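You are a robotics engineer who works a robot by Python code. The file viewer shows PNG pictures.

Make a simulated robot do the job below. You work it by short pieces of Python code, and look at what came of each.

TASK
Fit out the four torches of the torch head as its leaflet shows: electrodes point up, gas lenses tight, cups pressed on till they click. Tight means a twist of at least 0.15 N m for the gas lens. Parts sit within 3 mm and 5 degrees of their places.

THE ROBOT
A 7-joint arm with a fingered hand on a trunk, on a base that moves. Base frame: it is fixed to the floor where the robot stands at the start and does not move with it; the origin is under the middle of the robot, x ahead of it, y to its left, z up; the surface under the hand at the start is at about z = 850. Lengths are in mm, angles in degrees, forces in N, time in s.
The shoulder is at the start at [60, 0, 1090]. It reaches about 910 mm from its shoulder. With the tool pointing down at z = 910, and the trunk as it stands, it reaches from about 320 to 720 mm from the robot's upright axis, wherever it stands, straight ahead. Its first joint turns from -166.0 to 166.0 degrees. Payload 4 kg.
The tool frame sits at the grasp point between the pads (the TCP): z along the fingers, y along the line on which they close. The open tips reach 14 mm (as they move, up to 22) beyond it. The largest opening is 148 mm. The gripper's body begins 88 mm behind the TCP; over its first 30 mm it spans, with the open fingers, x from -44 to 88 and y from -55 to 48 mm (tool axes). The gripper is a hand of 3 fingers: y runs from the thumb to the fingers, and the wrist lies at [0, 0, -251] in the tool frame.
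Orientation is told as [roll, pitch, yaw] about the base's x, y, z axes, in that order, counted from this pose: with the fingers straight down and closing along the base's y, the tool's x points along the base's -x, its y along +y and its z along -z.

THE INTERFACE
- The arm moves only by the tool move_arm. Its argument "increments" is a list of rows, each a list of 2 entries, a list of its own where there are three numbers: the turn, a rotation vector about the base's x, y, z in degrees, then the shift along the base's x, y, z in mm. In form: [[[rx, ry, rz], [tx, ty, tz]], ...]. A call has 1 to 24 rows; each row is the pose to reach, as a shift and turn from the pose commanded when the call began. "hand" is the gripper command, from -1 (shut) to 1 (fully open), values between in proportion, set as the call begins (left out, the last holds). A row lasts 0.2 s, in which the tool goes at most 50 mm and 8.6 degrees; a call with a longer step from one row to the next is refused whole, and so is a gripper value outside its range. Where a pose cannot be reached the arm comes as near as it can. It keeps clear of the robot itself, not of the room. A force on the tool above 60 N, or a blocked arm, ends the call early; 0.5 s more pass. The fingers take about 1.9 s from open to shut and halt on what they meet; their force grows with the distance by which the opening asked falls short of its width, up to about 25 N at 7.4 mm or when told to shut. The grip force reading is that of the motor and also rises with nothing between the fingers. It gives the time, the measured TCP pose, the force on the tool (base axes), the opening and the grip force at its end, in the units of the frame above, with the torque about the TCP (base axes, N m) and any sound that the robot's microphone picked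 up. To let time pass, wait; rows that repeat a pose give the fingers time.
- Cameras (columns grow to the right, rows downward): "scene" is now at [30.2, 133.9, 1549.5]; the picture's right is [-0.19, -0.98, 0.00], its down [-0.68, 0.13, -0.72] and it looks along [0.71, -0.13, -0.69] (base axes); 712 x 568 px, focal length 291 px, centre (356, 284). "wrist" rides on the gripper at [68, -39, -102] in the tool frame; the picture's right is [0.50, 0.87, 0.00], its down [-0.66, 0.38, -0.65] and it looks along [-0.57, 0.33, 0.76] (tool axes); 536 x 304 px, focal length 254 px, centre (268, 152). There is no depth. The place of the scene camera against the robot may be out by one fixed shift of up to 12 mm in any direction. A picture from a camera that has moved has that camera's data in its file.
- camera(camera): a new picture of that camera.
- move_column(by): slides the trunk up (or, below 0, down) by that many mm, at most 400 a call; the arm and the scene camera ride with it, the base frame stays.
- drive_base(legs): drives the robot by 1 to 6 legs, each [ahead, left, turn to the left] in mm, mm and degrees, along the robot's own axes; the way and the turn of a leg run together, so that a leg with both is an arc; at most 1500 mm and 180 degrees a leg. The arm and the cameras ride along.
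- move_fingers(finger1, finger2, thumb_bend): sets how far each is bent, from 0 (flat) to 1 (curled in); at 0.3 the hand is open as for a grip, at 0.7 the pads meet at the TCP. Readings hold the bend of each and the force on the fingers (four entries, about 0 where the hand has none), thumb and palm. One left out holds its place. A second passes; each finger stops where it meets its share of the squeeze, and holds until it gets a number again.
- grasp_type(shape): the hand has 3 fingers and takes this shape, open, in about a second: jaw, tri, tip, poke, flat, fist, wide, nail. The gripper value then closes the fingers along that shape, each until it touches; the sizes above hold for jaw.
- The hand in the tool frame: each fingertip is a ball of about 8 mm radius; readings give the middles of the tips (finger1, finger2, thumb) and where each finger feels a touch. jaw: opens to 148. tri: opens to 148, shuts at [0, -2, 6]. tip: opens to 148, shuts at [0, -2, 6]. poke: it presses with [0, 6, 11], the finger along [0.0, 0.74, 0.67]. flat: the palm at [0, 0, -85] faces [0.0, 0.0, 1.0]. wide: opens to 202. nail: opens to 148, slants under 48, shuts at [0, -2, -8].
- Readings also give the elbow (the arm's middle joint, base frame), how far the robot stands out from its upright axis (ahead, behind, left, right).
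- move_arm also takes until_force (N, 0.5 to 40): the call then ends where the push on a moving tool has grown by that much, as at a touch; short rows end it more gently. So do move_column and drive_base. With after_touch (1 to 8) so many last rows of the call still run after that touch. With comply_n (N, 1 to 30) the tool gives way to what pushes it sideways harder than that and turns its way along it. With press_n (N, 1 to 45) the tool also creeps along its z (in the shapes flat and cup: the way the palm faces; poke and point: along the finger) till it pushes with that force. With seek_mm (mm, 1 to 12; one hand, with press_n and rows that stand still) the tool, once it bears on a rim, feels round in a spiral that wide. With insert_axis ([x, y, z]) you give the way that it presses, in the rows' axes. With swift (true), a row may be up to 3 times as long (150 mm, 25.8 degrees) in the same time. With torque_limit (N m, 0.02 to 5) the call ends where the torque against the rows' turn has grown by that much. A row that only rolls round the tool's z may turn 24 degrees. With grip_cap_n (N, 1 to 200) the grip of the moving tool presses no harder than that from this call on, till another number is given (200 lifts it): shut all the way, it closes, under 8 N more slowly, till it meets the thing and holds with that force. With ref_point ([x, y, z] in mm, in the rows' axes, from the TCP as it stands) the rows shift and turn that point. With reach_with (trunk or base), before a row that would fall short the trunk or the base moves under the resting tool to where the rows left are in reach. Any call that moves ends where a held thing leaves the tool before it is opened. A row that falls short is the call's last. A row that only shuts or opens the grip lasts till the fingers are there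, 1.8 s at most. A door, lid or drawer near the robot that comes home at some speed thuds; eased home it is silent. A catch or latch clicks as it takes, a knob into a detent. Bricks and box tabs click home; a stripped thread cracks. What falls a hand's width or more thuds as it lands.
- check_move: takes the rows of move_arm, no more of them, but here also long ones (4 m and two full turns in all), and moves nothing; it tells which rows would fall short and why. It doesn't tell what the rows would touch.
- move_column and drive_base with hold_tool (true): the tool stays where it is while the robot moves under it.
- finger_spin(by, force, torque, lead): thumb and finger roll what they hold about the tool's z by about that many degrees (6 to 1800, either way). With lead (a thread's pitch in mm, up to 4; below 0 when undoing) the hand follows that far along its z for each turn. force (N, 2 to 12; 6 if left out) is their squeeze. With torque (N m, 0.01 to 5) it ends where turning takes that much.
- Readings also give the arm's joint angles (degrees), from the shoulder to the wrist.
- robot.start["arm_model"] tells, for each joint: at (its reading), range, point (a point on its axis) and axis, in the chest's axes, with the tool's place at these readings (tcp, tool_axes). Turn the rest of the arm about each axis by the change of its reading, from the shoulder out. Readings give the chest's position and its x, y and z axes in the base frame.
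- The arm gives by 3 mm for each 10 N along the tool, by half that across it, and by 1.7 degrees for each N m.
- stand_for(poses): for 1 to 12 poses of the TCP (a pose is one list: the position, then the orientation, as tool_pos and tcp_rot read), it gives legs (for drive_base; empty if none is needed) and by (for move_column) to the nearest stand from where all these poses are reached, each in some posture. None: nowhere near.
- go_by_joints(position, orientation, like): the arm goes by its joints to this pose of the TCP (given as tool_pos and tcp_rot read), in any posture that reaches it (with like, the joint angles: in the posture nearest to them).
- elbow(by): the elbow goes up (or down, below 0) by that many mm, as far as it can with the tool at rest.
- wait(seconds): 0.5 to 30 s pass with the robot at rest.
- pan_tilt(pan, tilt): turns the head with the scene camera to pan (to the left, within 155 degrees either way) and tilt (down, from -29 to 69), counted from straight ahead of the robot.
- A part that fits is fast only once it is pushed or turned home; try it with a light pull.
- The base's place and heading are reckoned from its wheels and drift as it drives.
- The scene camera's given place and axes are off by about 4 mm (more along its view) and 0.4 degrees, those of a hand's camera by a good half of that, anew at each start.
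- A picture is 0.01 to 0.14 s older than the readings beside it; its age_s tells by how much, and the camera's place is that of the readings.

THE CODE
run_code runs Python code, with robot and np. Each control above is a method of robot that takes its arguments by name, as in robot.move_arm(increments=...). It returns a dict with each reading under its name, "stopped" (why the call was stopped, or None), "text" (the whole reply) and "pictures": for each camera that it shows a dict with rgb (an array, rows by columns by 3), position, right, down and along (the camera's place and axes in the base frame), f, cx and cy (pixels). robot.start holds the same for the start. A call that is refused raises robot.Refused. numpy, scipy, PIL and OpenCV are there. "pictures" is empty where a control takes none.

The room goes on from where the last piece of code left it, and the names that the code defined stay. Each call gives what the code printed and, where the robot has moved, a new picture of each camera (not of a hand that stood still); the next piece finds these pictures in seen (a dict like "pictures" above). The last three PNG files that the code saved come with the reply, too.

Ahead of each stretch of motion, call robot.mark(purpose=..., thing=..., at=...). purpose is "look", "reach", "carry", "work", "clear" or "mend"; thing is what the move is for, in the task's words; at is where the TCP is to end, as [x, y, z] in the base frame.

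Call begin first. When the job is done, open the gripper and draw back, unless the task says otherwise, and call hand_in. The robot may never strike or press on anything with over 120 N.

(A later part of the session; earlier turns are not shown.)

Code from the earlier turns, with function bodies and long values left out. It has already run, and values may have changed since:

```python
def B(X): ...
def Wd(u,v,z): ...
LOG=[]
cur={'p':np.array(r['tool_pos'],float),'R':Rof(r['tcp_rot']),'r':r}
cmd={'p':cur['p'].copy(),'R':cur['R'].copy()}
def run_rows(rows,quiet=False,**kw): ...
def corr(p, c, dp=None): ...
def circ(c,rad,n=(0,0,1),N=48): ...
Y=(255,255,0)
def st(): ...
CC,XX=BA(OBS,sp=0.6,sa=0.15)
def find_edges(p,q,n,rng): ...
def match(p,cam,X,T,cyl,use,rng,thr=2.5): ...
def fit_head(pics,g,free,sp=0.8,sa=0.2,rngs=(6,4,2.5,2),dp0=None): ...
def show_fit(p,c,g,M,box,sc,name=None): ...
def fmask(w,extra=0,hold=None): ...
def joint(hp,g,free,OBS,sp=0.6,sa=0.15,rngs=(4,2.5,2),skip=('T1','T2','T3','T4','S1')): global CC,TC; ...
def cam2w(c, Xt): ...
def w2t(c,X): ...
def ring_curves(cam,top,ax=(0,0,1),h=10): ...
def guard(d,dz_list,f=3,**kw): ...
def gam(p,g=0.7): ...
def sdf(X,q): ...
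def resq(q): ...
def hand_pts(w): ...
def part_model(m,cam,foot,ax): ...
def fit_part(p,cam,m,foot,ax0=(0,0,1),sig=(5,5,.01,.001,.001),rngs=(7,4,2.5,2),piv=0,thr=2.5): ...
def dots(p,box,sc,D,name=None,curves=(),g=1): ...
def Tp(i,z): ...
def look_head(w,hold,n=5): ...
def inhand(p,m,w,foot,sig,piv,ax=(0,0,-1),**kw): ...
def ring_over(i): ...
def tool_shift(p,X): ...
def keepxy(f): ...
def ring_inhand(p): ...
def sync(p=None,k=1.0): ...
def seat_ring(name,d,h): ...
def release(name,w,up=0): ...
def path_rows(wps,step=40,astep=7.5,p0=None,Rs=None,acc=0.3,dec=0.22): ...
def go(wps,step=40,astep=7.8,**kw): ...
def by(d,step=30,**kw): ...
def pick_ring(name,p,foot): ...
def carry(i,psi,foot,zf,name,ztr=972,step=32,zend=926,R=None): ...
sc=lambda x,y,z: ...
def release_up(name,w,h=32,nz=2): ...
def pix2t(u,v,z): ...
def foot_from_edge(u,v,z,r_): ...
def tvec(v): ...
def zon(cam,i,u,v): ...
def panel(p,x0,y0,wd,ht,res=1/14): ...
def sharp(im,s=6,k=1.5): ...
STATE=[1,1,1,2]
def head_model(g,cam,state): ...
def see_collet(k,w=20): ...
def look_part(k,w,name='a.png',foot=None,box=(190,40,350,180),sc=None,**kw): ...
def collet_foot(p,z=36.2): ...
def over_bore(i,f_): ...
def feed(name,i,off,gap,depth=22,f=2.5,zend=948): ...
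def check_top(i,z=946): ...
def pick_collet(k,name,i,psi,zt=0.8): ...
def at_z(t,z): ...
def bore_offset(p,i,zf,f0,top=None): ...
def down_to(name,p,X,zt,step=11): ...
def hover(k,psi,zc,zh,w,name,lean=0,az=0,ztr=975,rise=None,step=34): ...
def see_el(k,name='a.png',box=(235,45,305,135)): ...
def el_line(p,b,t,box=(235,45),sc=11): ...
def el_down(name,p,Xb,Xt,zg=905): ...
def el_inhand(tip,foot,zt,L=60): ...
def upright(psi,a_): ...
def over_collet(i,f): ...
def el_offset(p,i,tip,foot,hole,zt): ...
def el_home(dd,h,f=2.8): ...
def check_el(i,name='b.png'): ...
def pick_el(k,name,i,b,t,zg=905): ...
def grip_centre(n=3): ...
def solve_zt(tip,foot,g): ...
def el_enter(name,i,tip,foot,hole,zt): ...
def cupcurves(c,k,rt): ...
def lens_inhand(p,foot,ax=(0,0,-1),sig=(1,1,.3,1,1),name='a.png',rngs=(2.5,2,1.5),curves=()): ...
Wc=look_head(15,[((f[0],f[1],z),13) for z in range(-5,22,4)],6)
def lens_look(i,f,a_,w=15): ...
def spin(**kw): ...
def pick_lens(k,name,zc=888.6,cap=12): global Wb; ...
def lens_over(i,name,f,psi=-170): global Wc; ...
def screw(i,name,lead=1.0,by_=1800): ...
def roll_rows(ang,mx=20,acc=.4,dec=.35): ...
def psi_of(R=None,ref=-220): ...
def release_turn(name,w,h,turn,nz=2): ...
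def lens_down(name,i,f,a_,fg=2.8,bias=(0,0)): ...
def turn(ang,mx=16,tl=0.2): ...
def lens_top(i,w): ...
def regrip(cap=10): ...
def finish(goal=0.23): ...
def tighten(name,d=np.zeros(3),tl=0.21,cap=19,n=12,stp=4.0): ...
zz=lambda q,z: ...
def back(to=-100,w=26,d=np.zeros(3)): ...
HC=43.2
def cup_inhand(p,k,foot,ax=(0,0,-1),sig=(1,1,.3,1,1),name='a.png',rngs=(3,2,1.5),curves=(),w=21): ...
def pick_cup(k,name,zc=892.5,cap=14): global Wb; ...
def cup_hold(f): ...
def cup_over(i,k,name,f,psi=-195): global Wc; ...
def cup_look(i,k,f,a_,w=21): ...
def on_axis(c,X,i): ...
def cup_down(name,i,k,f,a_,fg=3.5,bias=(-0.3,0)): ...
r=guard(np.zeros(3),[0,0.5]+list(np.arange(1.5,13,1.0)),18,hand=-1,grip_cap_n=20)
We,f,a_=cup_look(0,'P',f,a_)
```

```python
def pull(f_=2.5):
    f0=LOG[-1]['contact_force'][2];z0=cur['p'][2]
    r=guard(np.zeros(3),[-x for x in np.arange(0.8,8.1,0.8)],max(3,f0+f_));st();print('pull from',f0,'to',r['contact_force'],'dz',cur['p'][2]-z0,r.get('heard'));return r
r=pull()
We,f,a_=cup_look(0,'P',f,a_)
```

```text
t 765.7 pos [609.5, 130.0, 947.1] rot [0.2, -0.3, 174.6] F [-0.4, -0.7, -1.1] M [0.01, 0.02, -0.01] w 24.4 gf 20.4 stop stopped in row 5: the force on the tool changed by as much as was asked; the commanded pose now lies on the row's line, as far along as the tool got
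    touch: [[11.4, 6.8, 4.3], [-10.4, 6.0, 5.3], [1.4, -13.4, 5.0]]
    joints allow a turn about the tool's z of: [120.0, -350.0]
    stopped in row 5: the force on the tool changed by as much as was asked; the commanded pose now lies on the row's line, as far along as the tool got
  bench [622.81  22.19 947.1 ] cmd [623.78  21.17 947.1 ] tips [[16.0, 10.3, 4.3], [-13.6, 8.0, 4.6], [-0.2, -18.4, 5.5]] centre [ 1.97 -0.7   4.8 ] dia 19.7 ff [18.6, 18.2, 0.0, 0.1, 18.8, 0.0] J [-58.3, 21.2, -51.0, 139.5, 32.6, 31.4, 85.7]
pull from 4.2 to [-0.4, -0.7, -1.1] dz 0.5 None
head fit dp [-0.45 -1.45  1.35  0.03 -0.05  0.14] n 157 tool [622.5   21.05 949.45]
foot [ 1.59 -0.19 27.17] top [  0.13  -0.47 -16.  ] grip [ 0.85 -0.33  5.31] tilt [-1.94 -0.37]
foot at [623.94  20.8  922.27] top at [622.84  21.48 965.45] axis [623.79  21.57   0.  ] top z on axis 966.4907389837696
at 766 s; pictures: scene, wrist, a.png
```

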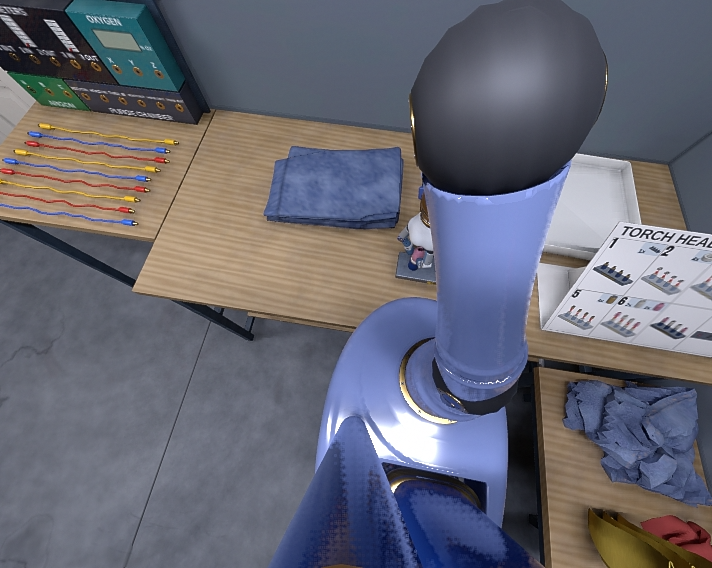

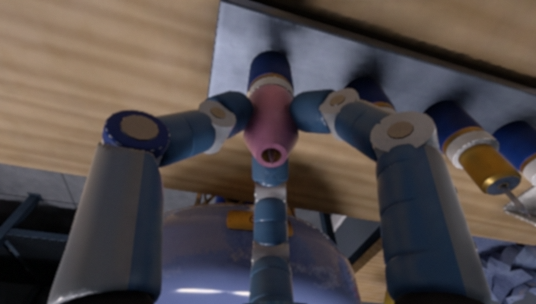

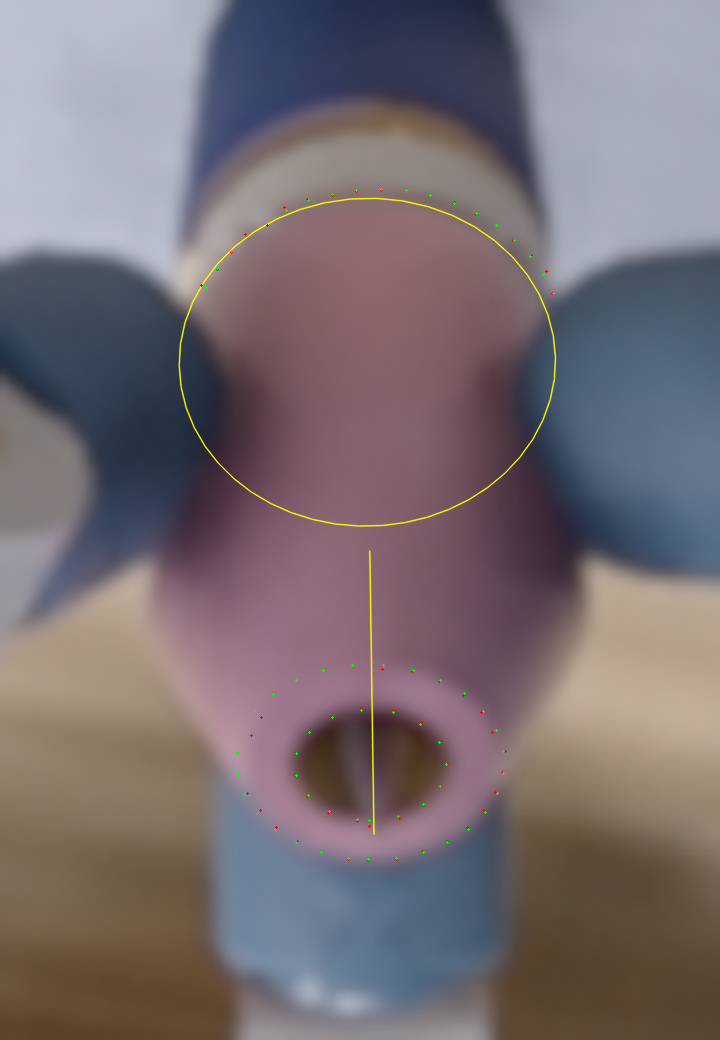

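```python
release_up('first pink cup',38,h=46,nz=2);STATE[0]=5
hover('WF',-190,892,950,38,'first white cup',lean=0.01,rise=0,ztr=998,step=28)
Wa,fa=look_part('WF',38,box=(205,35,335,165))
```

```text
t 771.5 pos [808.4, 35.9, 950.5] rot [0.1, 0.1, 179.5] F [-0.7, 0.0, 0.2] M [-0.01, 0.0, 0.04] w 37.6 gf 0.0 stop None
    joints allow a turn about the tool's z of: [130.0, -310.0]
  bench [ 802.35 -105.02  950.5 ] cmd [ 802.09 -103.58  950.  ] tips [[22.9, 14.4, 5.9], [-22.6, 12.7, 6.0], [-0.4, -27.0, 6.2]] centre [ 0.67 -0.35  6.03] dia 37.4 ff [0.0, 0.0, 0.0, 0.0, 0.0, 0.0] J [-23.4, 42.4, -42.9, 101.8, 36.4, 50.6, 64.3]
WF foot [ 803.03 -101.91  871.3 ] top [ 803.03 -101.91  914.5 ] map [ 801.9  -103.54] top in tool [-0.2  -0.94 37.96] tool by camera [ 803.04 -102.89  952.46]
at 772 s; pictures: scene, wrist, a.png
```

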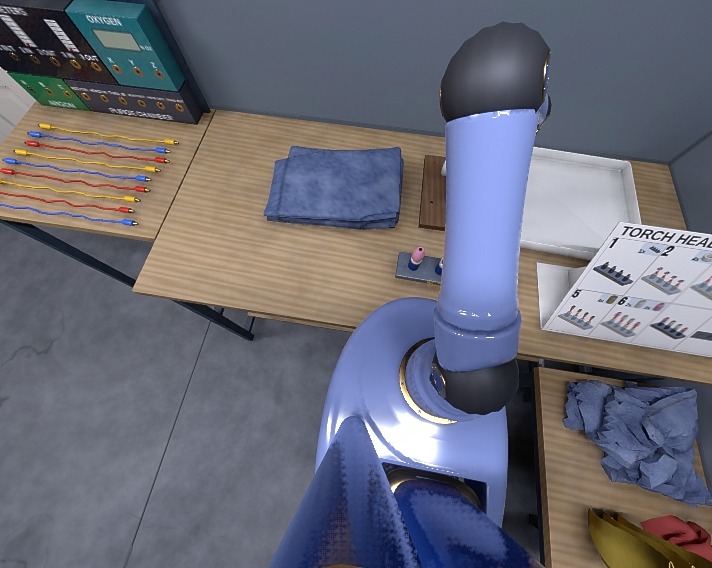

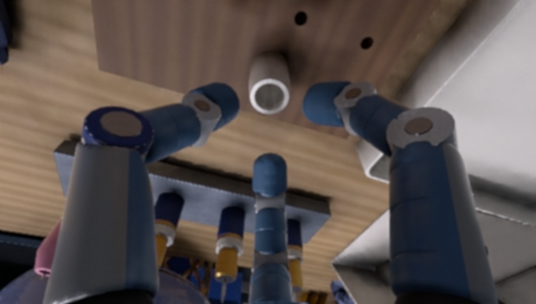

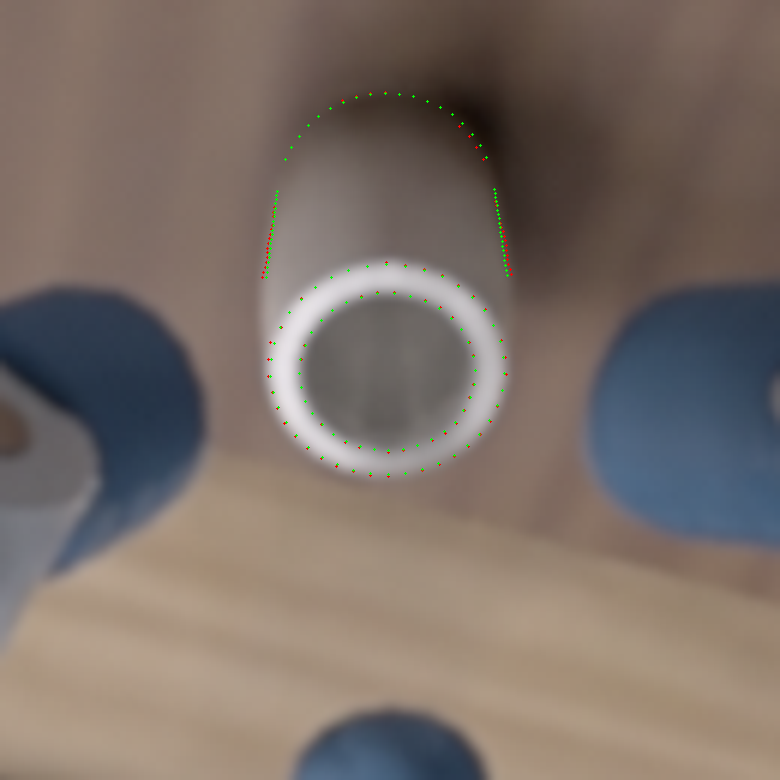

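```python
f,a_=pick_cup('WF','first white cup')
assert np.abs(np.degrees(a_[:2])).max()<2 and np.abs(f[:2]).max()<2.5
f,a_=cup_over(1,'W','first white cup',f)
```

```text
t 773.4 pos [808.6, 37.5, 897.8] rot [0.1, 0.1, 179.6] F [0.1, -0.2, 0.9] M [0.0, -0.03, 0.02] w 37.6 gf 0.1 stop None
    joints allow a turn about the tool's z of: [130.0, -310.0]
  bench [ 802.83 -103.48  897.8 ] cmd [ 802.25 -102.66  897.01] tips [[22.9, 14.4, 5.9], [-22.6, 12.7, 6.0], [-0.4, -27.0, 6.2]] centre [ 0.67 -0.35  6.03] dia 37.4 ff [0.0, 0.0, 0.1, 0.0, 0.0, 0.0] J [-21.2, 48.2, -39.5, 102.3, 41.7, 45.3, 60.7]
t 774.9 pos [808.6, 37.6, 897.8] rot [0.1, 0.1, 179.6] F [-0.2, 0.4, 0.3] M [0.02, 0.01, 0.0] w 22.8 gf 9.8 stop None
    mean force: [0.1, 0.01, 0.35]
    touch: [[11.7, 8.4, 4.5], [-11.8, 8.4, 6.5], [0.0, -12.1, 5.3]]
    joints allow a turn about the tool's z of: [130.0, -310.0]
  bench [ 802.84 -103.38  897.8 ] cmd [ 802.25 -102.66  897.01] tips [[17.1, 9.3, 6.3], [-15.6, 10.2, 5.9], [-0.1, -16.8, 5.1]] centre [0.52 1.51 5.77] dia 20.6 ff [9.5, 10.5, 0.0, 0.0, 9.6, 0.0] J [-21.2, 48.1, -39.5, 102.3, 41.7, 45.2, 60.7]
foot z in tool by readings 26.726130464006246 touch centre [-0.03  1.57  5.43]
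foot [-0.1   0.82 26.74] top [  0.23   0.85 -16.46] grip [0.06 0.83 5.3 ] tilt [0.43 0.04]
t 778.1 pos [621.4, 59.3, 1004.2] rot [0.4, 0.0, 174.9] F [-0.3, -0.9, -0.6] M [-0.01, -0.01, 0.01] w 23.0 gf 9.4 stop None
    touch: [[12.3, 9.3, 4.4], [-12.4, 9.0, 6.2], [0.3, -12.1, 5.2]]
    joints allow a turn about the tool's z of: [140.0, -270.0]
  bench [ 622.26  -49.51 1004.2 ] cmd [ 623.3   -49.48 1004.74] tips [[17.4, 9.4, 4.9], [-16.7, 9.6, 5.8], [-0.1, -16.8, 5.1]] centre [0.31 1.87 5.27] dia 21.4 ff [9.0, 9.6, 0.1, 0.0, 7.8, 0.0] J [-61.2, 8.6, -66.3, 138.1, 12.0, 39.2, 90.9]
head fit dp [-0.78 -0.85  0.43  0.05 -0.31 -0.02] n 235 tool [ 621.94  -49.79 1006.54]
foot [ 0.03  0.92 26.72] top [ -0.56   1.26 -16.48] grip [-0.26  1.09  5.3 ] tilt [-0.78  0.46]
lens top in tool [ 0.91 -0.06 55.74] by readings [ 0.51  0.78 55.31]
at 778 s; pictures: scene, wrist, a.png, b.png
```

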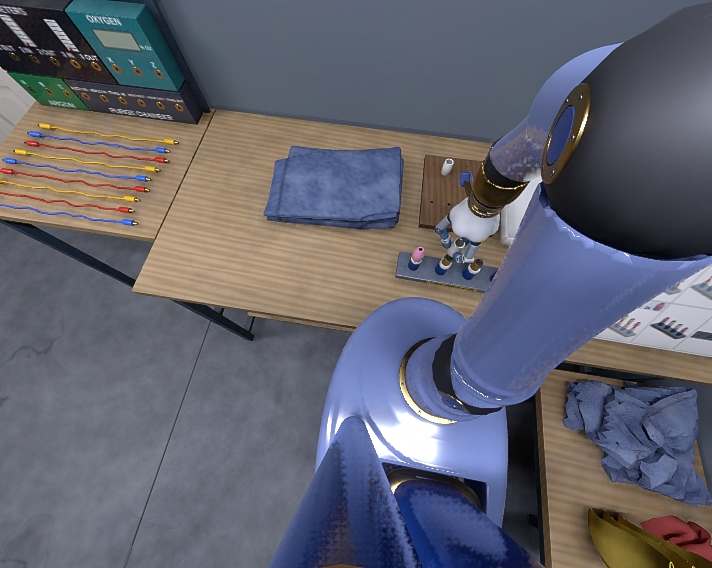

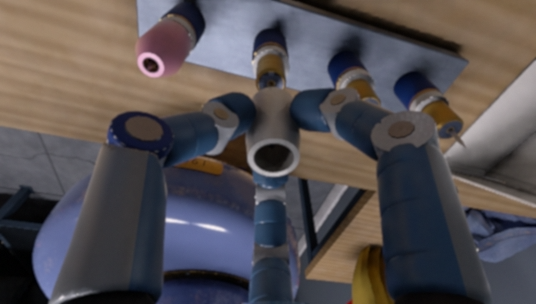

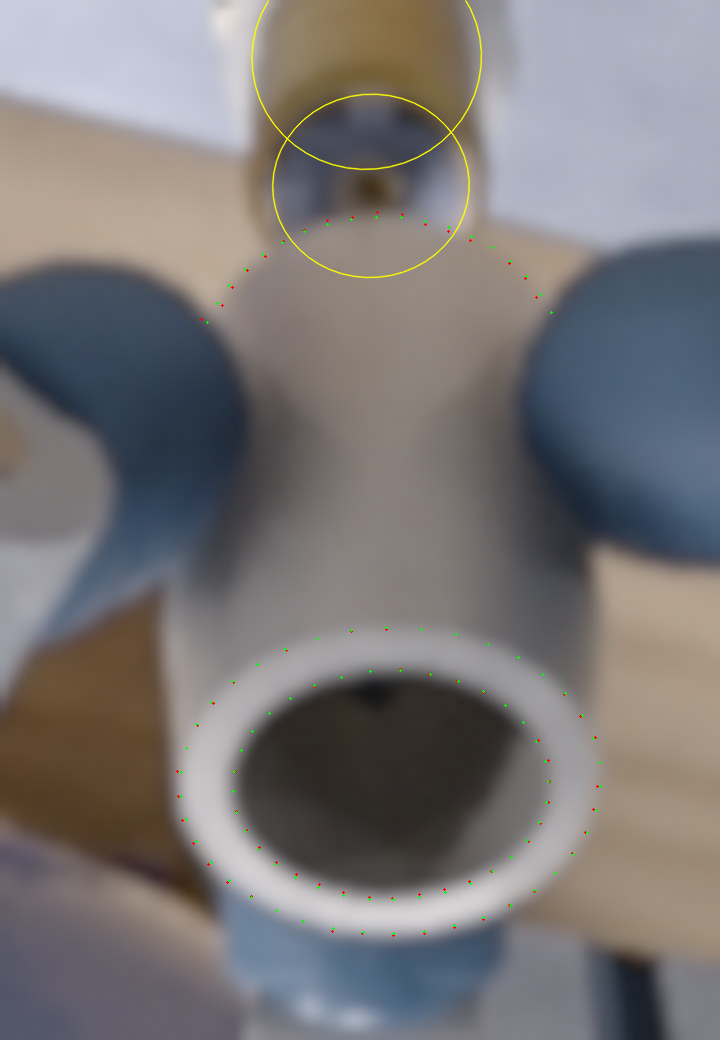

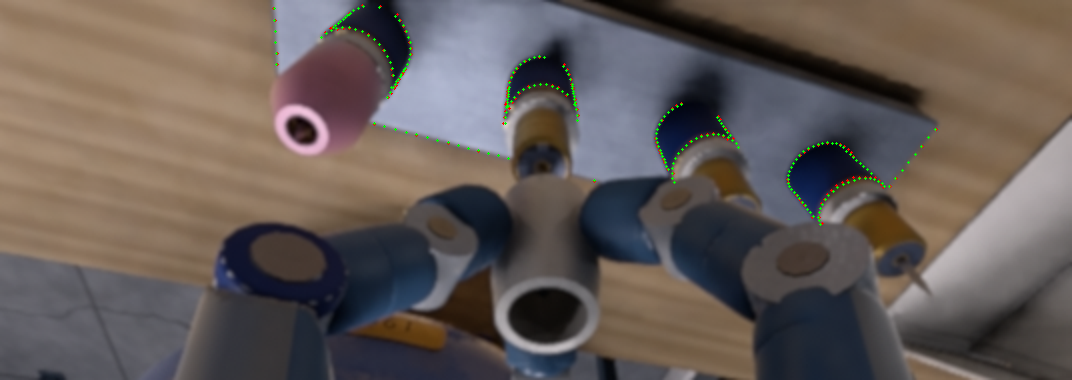

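```python
def cup_fit(name,i,k,f,a_,bias=(-0.3,0)):
    c=Wc['cam'];mid=f+a_*8
    d=Tp(i,960)-cam2w(c,mid)+Wd(*bias,0);d[2]=0;zf=cam2w(c,f)[2];print('shift',B(d),'foot z',zf);z0=cmd['p'][2]
    robot.mark(purpose="carry",thing=name,at=(cmd['p']+d-[0,0,zf-922]).tolist())
    zs=[974,969,964,959,954.5,952,950,948,945,941,936,931,927,924.5,922.5]
    r=guard(d,[zf-z for z in zs],4,hand=-1,grip_cap_n=20);st();zfoot=zf-(z0-cur['p'][2]);print('foot now about',zfoot,r.get('heard'))
    if zfoot<926.5:
        robot.mark(purpose="work",thing=name,at=(cmd['p']-[0,0,2]).tolist())
        r=guard(np.zeros(3),list(np.arange(1.5,15,1.2)),18);print('heard',r.get('heard'));st()
        if r.get('heard'): pull()
    return cup_look(i,k,f,a_)
We,f,a_=cup_fit('first white cup',1,'W',f,a_)
```

```text
shift [1.03 0.57 0.  ] foot z 979.8244978169026
t 781.5 pos [622.6, 60.8, 949.2] rot [0.4, 0.0, 174.9] F [0.2, 0.5, 2.3] M [0.0, 0.0, 0.01] w 22.8 gf 14.3 stop None
    touch: [[11.5, 8.3, 4.6], [-11.2, 7.7, 5.8], [-0.1, -11.5, 4.8]]
    joints allow a turn about the tool's z of: [130.0, -340.0]
  bench [623.7  -48.24 949.2 ] cmd [624.33 -48.91 947.42] tips [[17.4, 9.4, 4.9], [-15.8, 9.8, 5.5], [-0.1, -16.8, 5.1]] centre [0.7  1.61 5.17] dia 20.9 ff [13.1, 14.5, 0.1, 0.0, 11.0, 0.0] J [-45.1, 19.9, -51.3, 140.6, 30.9, 30.5, 73.3]
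foot now about 924.2845338375523 None
t 783.8 pos [622.6, 59.6, 946.5] rot [0.4, 0.0, 174.9] F [-2.4, -0.8, 4.2] M [-0.02, 0.04, 0.0] w 24.7 gf 19.7 stop stopped in row 9: the force on the tool changed by as much as was asked; the commanded pose now lies on the row's line, as far along as the tool got
    touch: [[11.6, 7.1, 4.2], [-11.3, 7.6, 4.5], [0.0, -11.5, 4.8]]
    joints allow a turn about the tool's z of: [130.0, -340.0]
    heard: snap
    stopped in row 9: the force on the tool changed by as much as was asked; the commanded pose now lies on the row's line, as far along as the tool got
heard snap
  bench [623.49 -49.42 946.5 ] cmd [624.33 -48.91 946.5 ] tips [[16.0, 9.3, 4.0], [-17.3, 9.1, 4.1], [0.3, -16.5, 4.5]] centre [-0.61  1.73  4.2 ] dia 20.5 ff [19.0, 20.7, 0.0, 0.0, 18.9, 0.0] J [-44.6, 20.3, -50.6, 140.5, 31.5, 30.2, 72.9]
t 785.4 pos [622.4, 59.3, 946.9] rot [0.4, 0.0, 174.9] F [0.3, 1.0, -0.8] M [0.01, -0.02, 0.0] w 24.6 gf 20.2 stop stopped in row 6: the force on the tool changed by as much as was asked; the commanded pose now lies on the row's line, as far along as the tool got
    touch: [[12.3, 7.8, 3.1], [-11.8, 6.7, 4.6], [-0.2, -12.0, 4.8]]
    joints allow a turn about the tool's z of: [130.0, -340.0]
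    stopped in row 6: the force on the tool changed by as much as was asked; the commanded pose now lies on the row's line, as far along as the tool got
  bench [623.24 -49.68 946.9 ] cmd [624.33 -48.91 946.9 ] tips [[16.0, 9.3, 4.0], [-17.3, 9.1, 4.1], [0.0, -17.3, 4.9]] centre [-0.6   1.17  4.33] dia 21.0 ff [18.0, 18.5, 0.1, 0.1, 19.2, 0.1] J [-44.6, 20.1, -50.7, 140.7, 31.4, 30.2, 72.9]
pull from 4.2 to [0.3, 1.0, -0.8] dz 0.39999999999997726 None
head fit dp [-0.29 -1.82  2.47 -0.   -0.15  0.06] n 177 tool [623.45 -49.29 948.84]
foot [-0.97  1.17 26.11] top [ -0.77   1.29 -17.09] grip [-0.87  1.23  5.3 ] tilt [0.27 0.16]
foot at [622.21 -50.26 922.73] top at [622.38 -50.27 965.93] axis [623.   -50.24   0.  ] top z on axis 966.582610173822
at 785 s; pictures: scene, wrist, a.png
```

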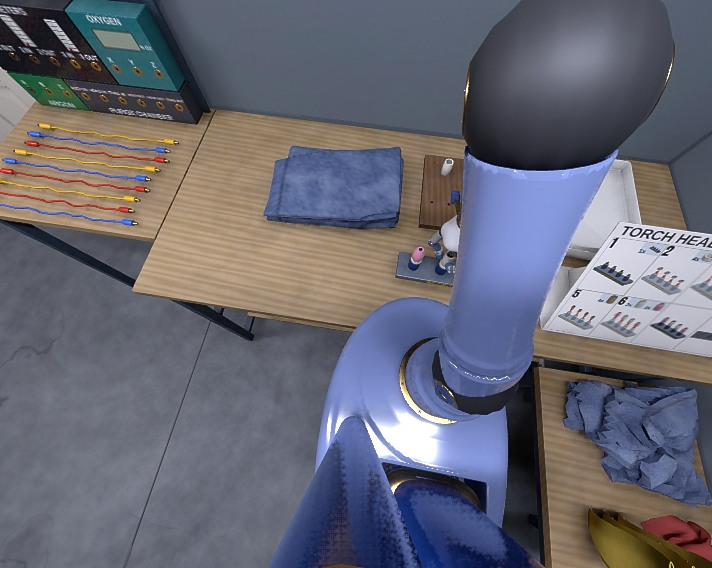

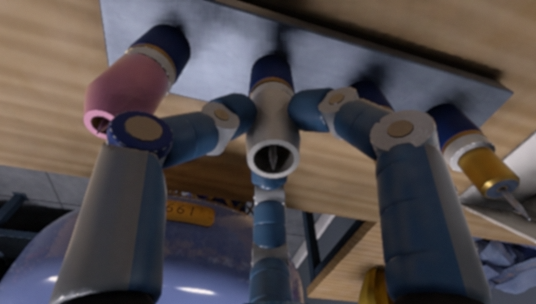

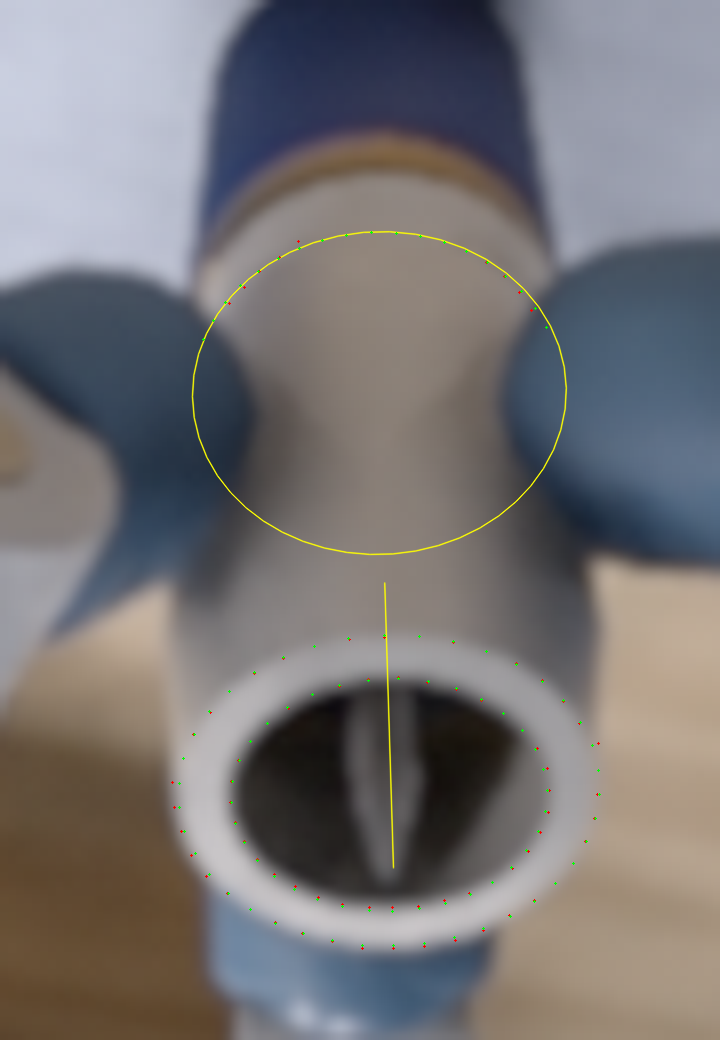

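```python
cmd['p'][:2]=0.5*(cur['p']+cam2w(We['cam'],[0,0,0]))[:2]
release_up('first white cup',38,h=46,nz=2);STATE[1]=5
hover('WB',-185,892,952,38,'second white cup',lean=0.01,rise=0,ztr=998,step=30)
Wa,fa=look_part('WB',38,box=(205,35,335,165))
```

```text
t 791.7 pos [951.7, 123.5, 951.7] rot [0.0, 0.1, -175.3] F [-0.5, -0.8, 0.5] M [-0.01, 0.0, 0.01] w 37.4 gf 0.0 stop None
    joints allow a turn about the tool's z of: [100.0, -280.0]
  bench [958.69 -43.64 951.7 ] cmd [957.1 -43.  952. ] tips [[22.3, 12.9, 4.8], [-23.5, 12.8, 5.9], [0.0, -26.8, 6.0]] centre [-0.57 -0.37  5.57] dia 36.9 ff [0.1, 0.0, 0.0, 0.0, 0.0, 0.1] J [-15.5, 64.6, -38.7, 52.9, 36.3, 72.4, 79.2]
WB foot [958.07 -42.77 871.3 ] top [958.07 -42.77 914.5 ] map [956.9  -42.98] top in tool [-1.03 -1.01 38.47] tool by camera [959.01 -43.79 952.97]
at 792 s; pictures: scene, wrist, a.png
```

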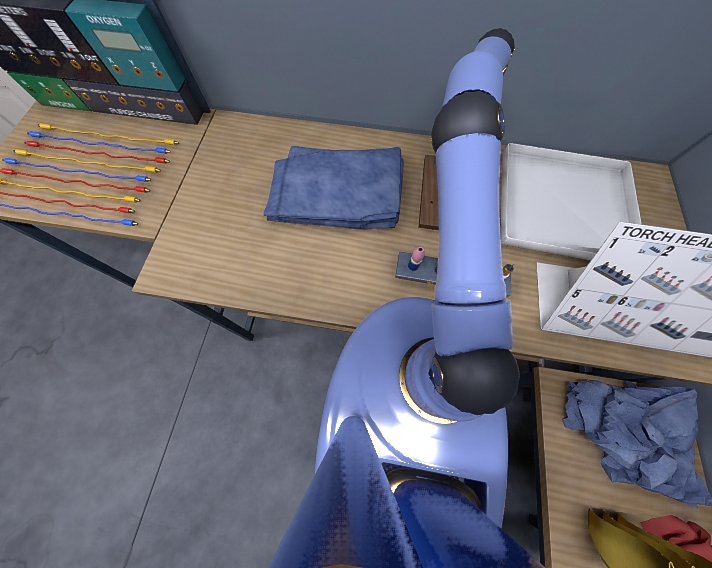

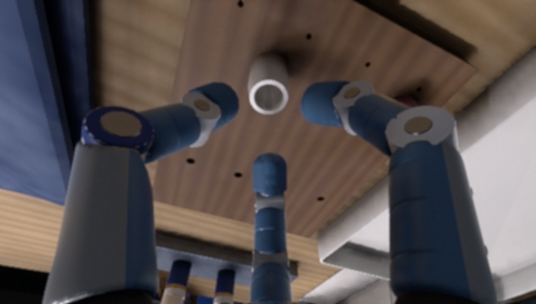

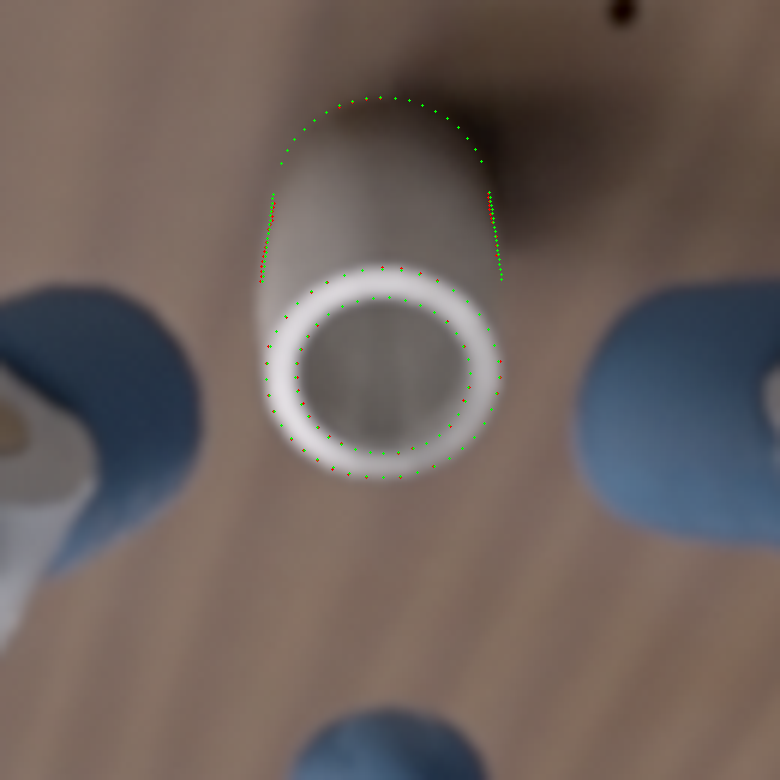

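```python
f,a_=pick_cup('WB','second white cup')
assert np.abs(np.degrees(a_[:2])).max()<2 and np.abs(f[:2]).max()<2.5
f,a_=cup_over(2,'W','second white cup',f)
```

```text
t 793.6 pos [949.8, 125.3, 897.5] rot [0.0, 0.2, -175.3] F [-0.3, 0.3, 0.3] M [0.03, -0.03, -0.01] w 37.4 gf 0.0 stop None
    joints allow a turn about the tool's z of: [100.0, -280.0]
  bench [957.13 -41.53 897.5 ] cmd [956.36 -41.88 897.78] tips [[22.3, 12.9, 4.8], [-23.5, 12.8, 5.9], [0.0, -26.8, 6.0]] centre [-0.57 -0.37  5.57] dia 36.9 ff [0.1, 0.0, 0.0, 0.0, 0.0, 0.0] J [-15.3, 68.7, -36.8, 54.4, 37.4, 66.7, 78.6]
t 794.8 pos [949.7, 125.2, 897.5] rot [0.0, 0.2, -175.3] F [0.4, 0.3, 0.3] M [-0.01, 0.02, 0.01] w 20.9 gf 9.5 stop None
    mean force: [0.1, -0.04, 0.16]
    touch: [[12.2, 8.9, 6.5], [-12.0, 7.2, 6.4], [0.0, -12.3, 5.7]]
    joints allow a turn about the tool's z of: [100.0, -280.0]
  bench [957.01 -41.62 897.5 ] cmd [956.36 -41.88 897.78] tips [[16.6, 10.0, 6.2], [-16.4, 9.1, 6.2], [0.2, -17.0, 5.3]] centre [0.32 1.41 5.9 ] dia 20.8 ff [10.1, 10.8, 0.0, 0.0, 10.2, 0.1] J [-15.3, 68.7, -36.8, 54.4, 37.4, 66.7, 78.6]
foot z in tool by readings 26.35248429854903 touch centre [0.07 1.27 6.2 ]
foot [ 0.23  0.97 26.51] top [  0.35   1.29 -16.69] grip [0.29 1.13 5.3 ] tilt [0.16 0.43]
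t 799.3 pos [634.5, -11.0, 1005.1] rot [0.4, -0.2, 174.5] F [-0.3, 0.1, -0.5] M [0.0, -0.01, -0.04] w 21.1 gf 13.9 stop None
    touch: [[11.8, 9.0, 6.3], [-12.5, 7.1, 6.2], [0.4, -10.9, 5.1]]
    joints allow a turn about the tool's z of: [150.0, -260.0]
  bench [ 622.95 -121.01 1005.1 ] cmd [ 622.24 -121.06 1004.51] tips [[16.6, 10.0, 6.2], [-16.4, 9.1, 6.2], [-0.5, -15.8, 4.7]] centre [0.3  2.24 5.7 ] dia 20.1 ff [12.9, 14.2, 0.1, 0.1, 10.9, 0.0] J [-43.2, 11.3, -63.0, 135.8, 15.0, 40.2, 74.5]
head fit dp [ 0.53 -0.24  0.36  0.36 -0.08 -0.11] n 208 tool [ 622.67 -121.8  1006.29]
foot [ 0.03  1.72 26.55] top [ -0.2    2.36 -16.65] grip [-0.08  2.04  5.3 ] tilt [-0.3   0.85]
lens top in tool [-0.31  0.3  55.5 ] by readings [ 0.28  0.13 55.14]
at 799 s; pictures: scene, wrist, a.png, b.png
```

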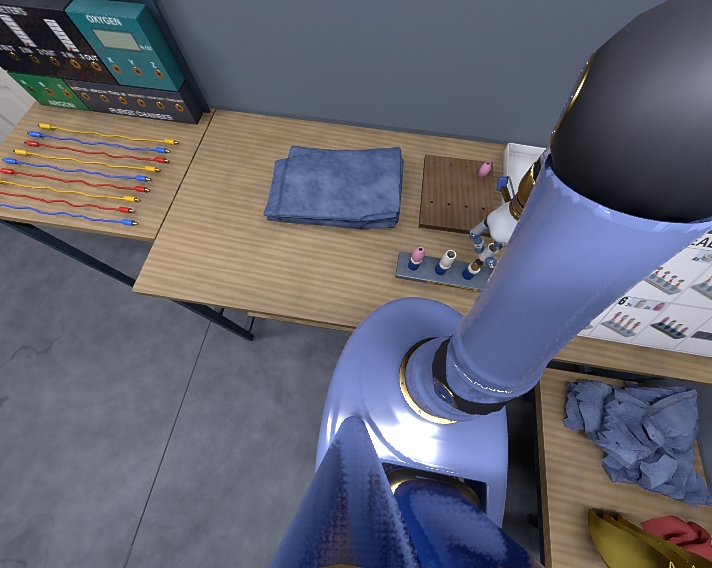

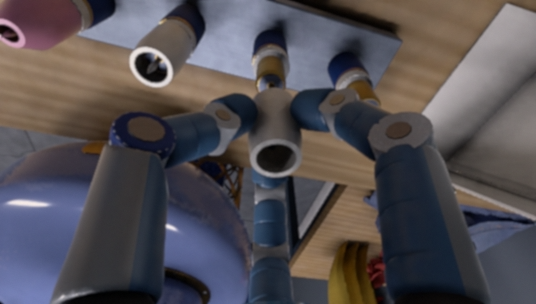

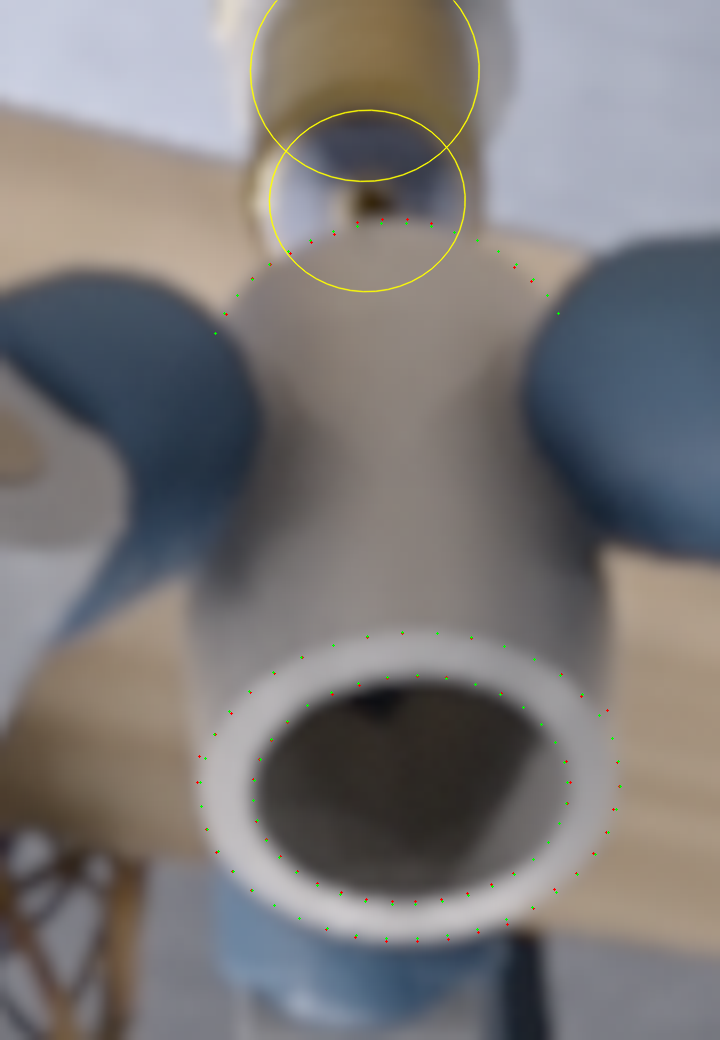

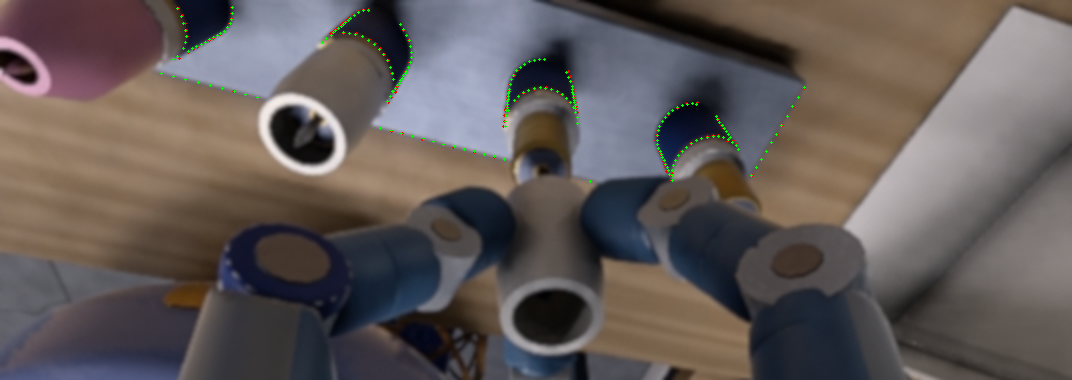

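```python
We,f,a_=cup_fit('second white cup',2,'W',f,a_)
```

```text
shift [-0.23  1.53  0.  ] foot z 979.7511119295634
t 802.8 pos [635.1, -9.7, 948.3] rot [0.4, -0.3, 174.5] F [-0.4, -0.1, 0.6] M [-0.02, 0.04, 0.02] w 21.7 gf 19.7 stop None
    touch: [[11.8, 9.3, 4.5], [-11.3, 8.6, 5.2], [0.1, -10.2, 5.7]]
    joints allow a turn about the tool's z of: [150.0, -320.0]
  bench [ 623.77 -119.84  948.3 ] cmd [ 622.01 -119.53  947.26] tips [[15.7, 9.6, 4.6], [-15.8, 9.6, 5.8], [-0.1, -15.5, 4.9]] centre [-0.05  1.99  5.1 ] dia 19.0 ff [20.3, 21.2, 0.0, 0.0, 15.3, 0.0] J [-29.9, 21.2, -49.9, 138.5, 31.0, 31.5, 60.2]
foot now about 923.5414875635136 None
t 805.0 pos [633.4, -8.4, 946.2] rot [0.5, -0.3, 174.6] F [-3.0, -2.2, 5.0] M [-0.03, 0.01, 0.04] w 22.5 gf 20.2 stop stopped in row 9: the force on the tool changed by as much as was asked; the commanded pose now lies on the row's line, as far along as the tool got
    touch: [[12.2, 9.0, 4.7], [-11.7, 7.5, 5.1], [-0.3, -9.8, 5.0]]
    joints allow a turn about the tool's z of: [150.0, -320.0]
    heard: snap
    stopped in row 9: the force on the tool changed by as much as was asked; the commanded pose now lies on the row's line, as far along as the tool got
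heard snap
  bench [ 622.32 -118.26  946.2 ] cmd [ 622.01 -119.53  946.2 ] tips [[15.7, 9.6, 4.6], [-17.2, 8.1, 4.8], [-0.1, -15.5, 4.9]] centre [-0.45  2.24  4.77] dia 19.5 ff [19.7, 21.0, 0.0, 0.0, 18.9, 0.0] J [-29.5, 21.5, -49.4, 138.5, 31.4, 31.3, 59.8]
t 807.2 pos [634.1, -10.6, 948.7] rot [0.4, -0.2, 174.6] F [-0.9, 0.0, 0.3] M [0.03, 0.02, -0.02] w 22.4 gf 20.2 stop stopped in row 9: the force on the tool changed by as much as was asked; the commanded pose now lies on the row's line, as far along as the tool got
    touch: [[12.2, 7.4, 4.5], [-12.6, 8.0, 4.4], [0.2, -10.6, 5.1]]
    joints allow a turn about the tool's z of: [150.0, -320.0]
    heard: pop
    stopped in row 9: the force on the tool changed by as much as was asked; the commanded pose now lies on the row's line, as far along as the tool got
  bench [ 622.63 -120.55  948.7 ] cmd [ 622.01 -119.53  948.7 ] tips [[15.7, 9.6, 4.6], [-17.2, 8.1, 4.8], [-0.1, -15.5, 4.9]] centre [-0.45  2.24  4.77] dia 19.5 ff [18.0, 18.6, 0.2, 0.0, 18.7, 0.1] J [-29.7, 21.2, -49.7, 138.5, 31.1, 31.4, 60.0]
pull from 5.0 to [-0.9, 0.0, 0.3] dz 2.5 pop
head fit dp [-1.04 -1.06  0.45  0.28 -0.36 -0.06] n 179 tool [ 622.8  -119.82  949.94]
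foot [-0.34  1.78 25.86] top [ -0.52   2.43 -17.33] grip [-0.42  2.09  5.3 ] tilt [-0.24  0.87]
foot at [ 621.99 -121.51  924.08] top at [ 621.65 -121.98  967.28] axis [ 622.21 -122.06    0.  ] top z on axis 967.816746474033
at 807 s; pictures: scene, wrist, a.png
```

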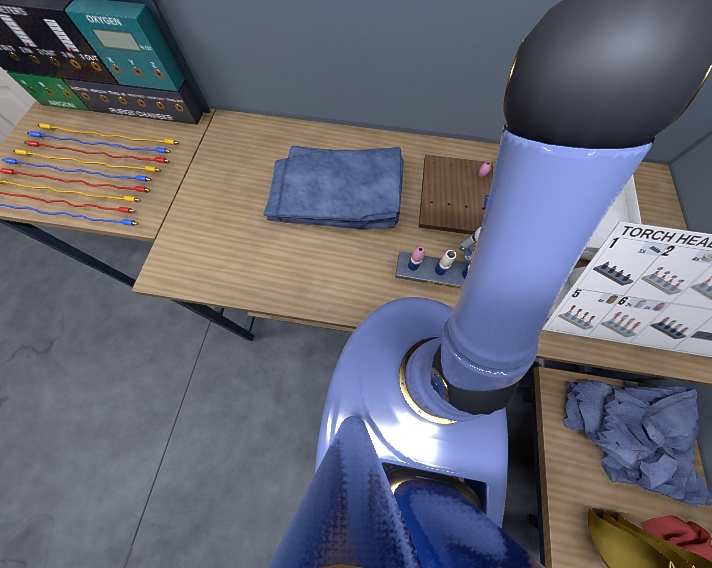

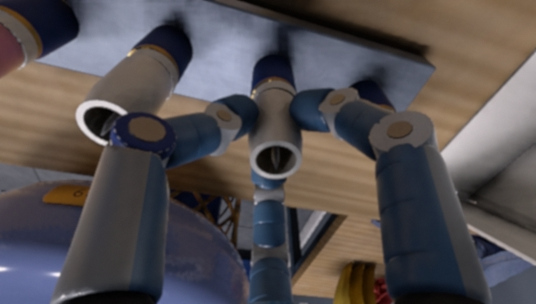

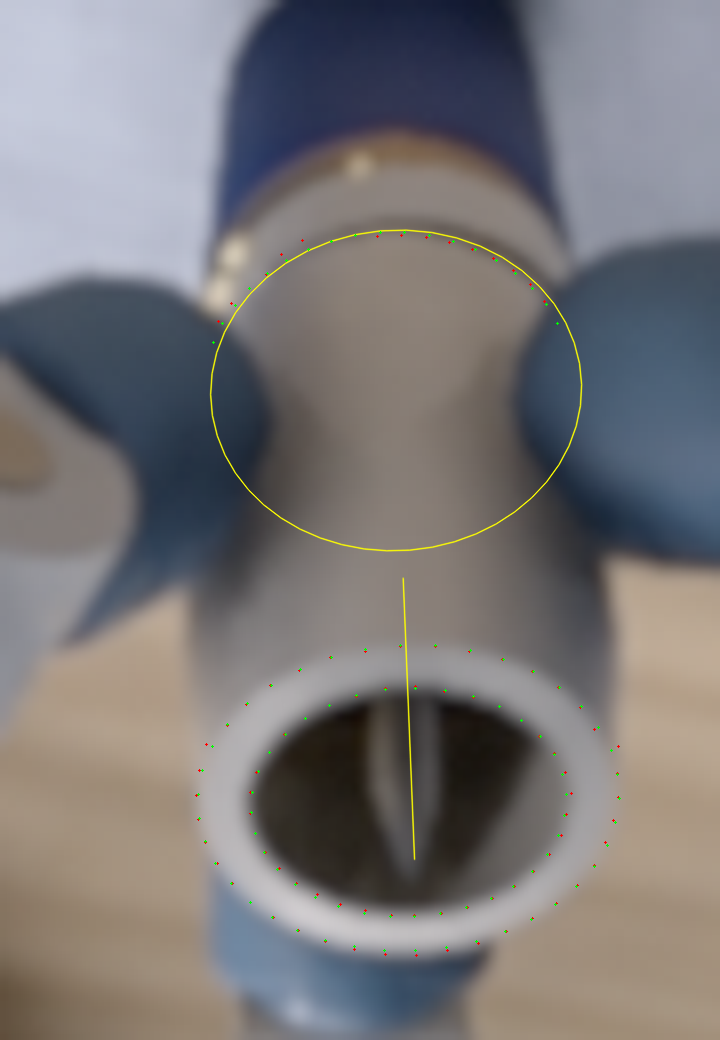

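```python
def pull2(dz=3.2):
    z0=cur['p'][2];c0=cmd['p'].copy()
    r=run_rows([[[0,0,0],[0,0,z]] for z in (1,2,dz-.4,dz,dz,dz)],quiet=True)
    print('pull mean force',r.get('mean force'),'dz',cur['p'][2]-z0,'heard',r.get('heard'));return r
robot.mark(purpose="mend",thing='second white cup',at=(cmd['p']-[0,0,2]).tolist())
r=run_rows([[[0,0,0],[0,0,z]] for z in (3,8,12,12,9,5,2,0)],quiet=True);print(r.get('heard'),r['contact_force'])
r=guard(np.zeros(3),list(np.arange(1.2,16,1.2)),18);print('heard',r.get('heard'));st()
if r.get('heard')=='snap': r=pull2()
We,f,a_=cup_look(2,'W',f,a_)
```

```text
None [-0.5, -0.1, 1.0]
t 811.1 pos [632.5, -10.1, 946.6] rot [0.4, -0.3, 174.5] F [-2.7, -1.0, 4.9] M [-0.03, 0.01, -0.01] w 22.7 gf 19.5 stop stopped in row 8: the force on the tool changed by as much as was asked; the commanded pose now lies on the row's line, as far along as the tool got
    touch: [[11.9, 7.6, 4.9], [-11.7, 7.0, 5.0], [-0.3, -10.2, 4.6]]
    joints allow a turn about the tool's z of: [150.0, -320.0]
    heard: snap
    stopped in row 8: the force on the tool changed by as much as was asked; the commanded pose now lies on the row's line, as far along as the tool got
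heard snap
  bench [ 621.14 -119.78  946.6 ] cmd [ 622.01 -119.53  946.6 ] tips [[16.1, 9.2, 5.4], [-17.2, 8.1, 4.8], [-0.1, -15.5, 4.9]] centre [-0.34  2.32  5.03] dia 19.6 ff [19.8, 20.8, 0.1, 0.0, 18.6, 0.0] J [-29.3, 21.5, -49.2, 138.5, 31.3, 31.2, 59.9]
pull mean force [-1.86, -1.85, -5.6] dz 0.1999999999999318 heard None
head fit dp [-0.3  -0.55  0.69  0.31 -0.32 -0.12] n 178 tool [ 622.83 -119.69  949.06]
foot [-0.46  1.95 25.98] top [ -0.46   2.65 -17.21] grip [-0.46  2.28  5.3 ] tilt [-0.    0.93]
foot at [ 621.82 -121.52  923.08] top at [ 621.71 -122.07  966.28] axis [ 622.21 -122.06    0.  ] top z on axis 966.7965112040853
at 812 s; pictures: scene, wrist, a.png
```

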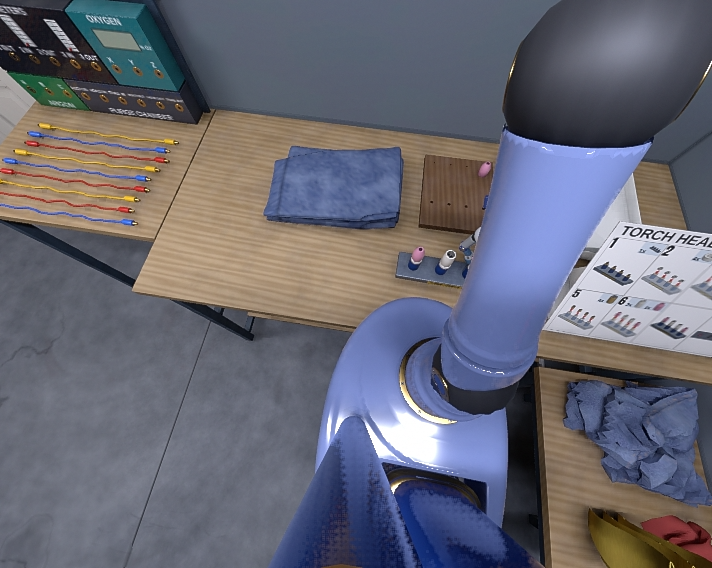

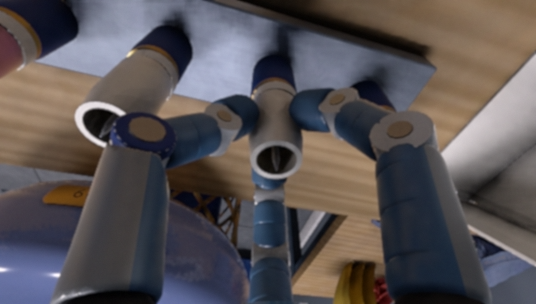

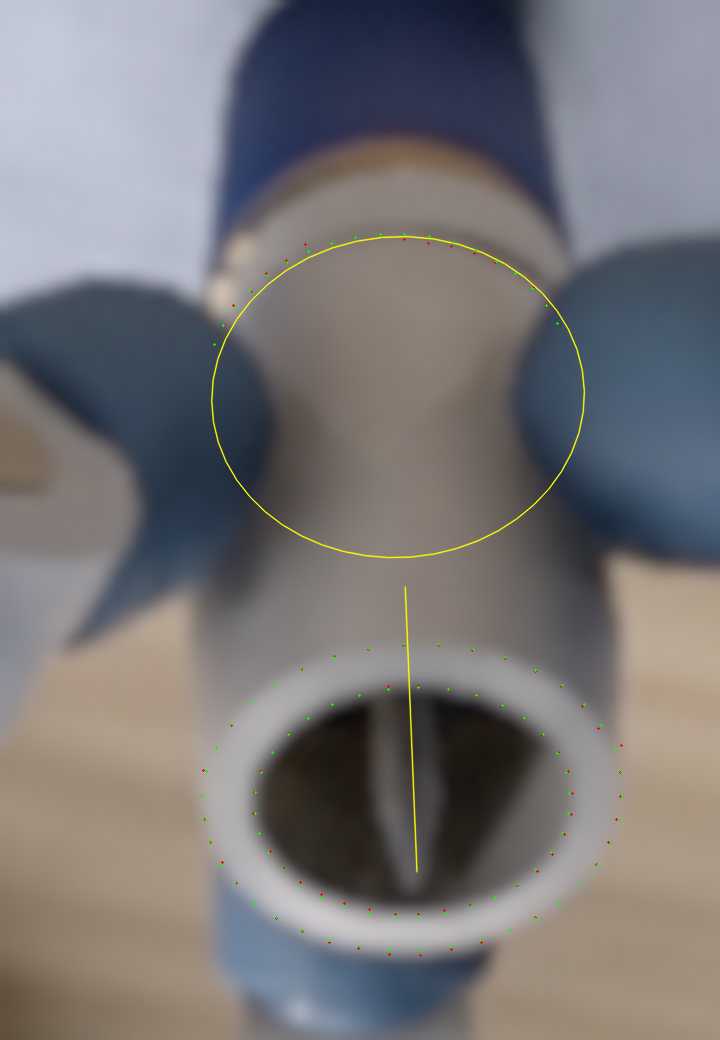

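```python
r=release_up('second white cup',38,h=43,nz=2);STATE[2]=5;print(r.get('heard'))
r=hover('PB',-190,892,954,38,'second pink cup',lean=0.01,rise=0,ztr=998,step=29);print(r.get('heard'))
Wa,fa=look_part('PB',38,box=(205,35,335,165))
```

```text
None
t 819.6 pos [985.0, 16.2, 953.4] rot [-0.1, -0.1, 179.7] F [0.0, 0.0, 0.3] M [0.01, -0.01, 0.01] w 37.6 gf 0.0 stop None
    joints allow a turn about the tool's z of: [100.0, -260.0]
  bench [ 972.85 -155.09  953.4 ] cmd [ 971.2  -155.83  954.  ] tips [[23.0, 12.9, 5.6], [-23.6, 13.0, 6.2], [-0.2, -26.7, 5.5]] centre [-0.33 -0.03  5.77] dia 37.3 ff [0.0, 0.0, 0.0, 0.1, 0.0, 0.0] J [-0.3, 70.7, -36.8, 37.1, 35.3, 79.0, 79.0]
None
PB foot [ 972.34 -155.65  871.3 ] top [ 972.34 -155.65  914.5 ] map [ 971.  -155.8] top in tool [-1.69  0.24 39.16] tool by camera [ 974.01 -155.85  953.66]
at 820 s; pictures: scene, wrist, a.png
```

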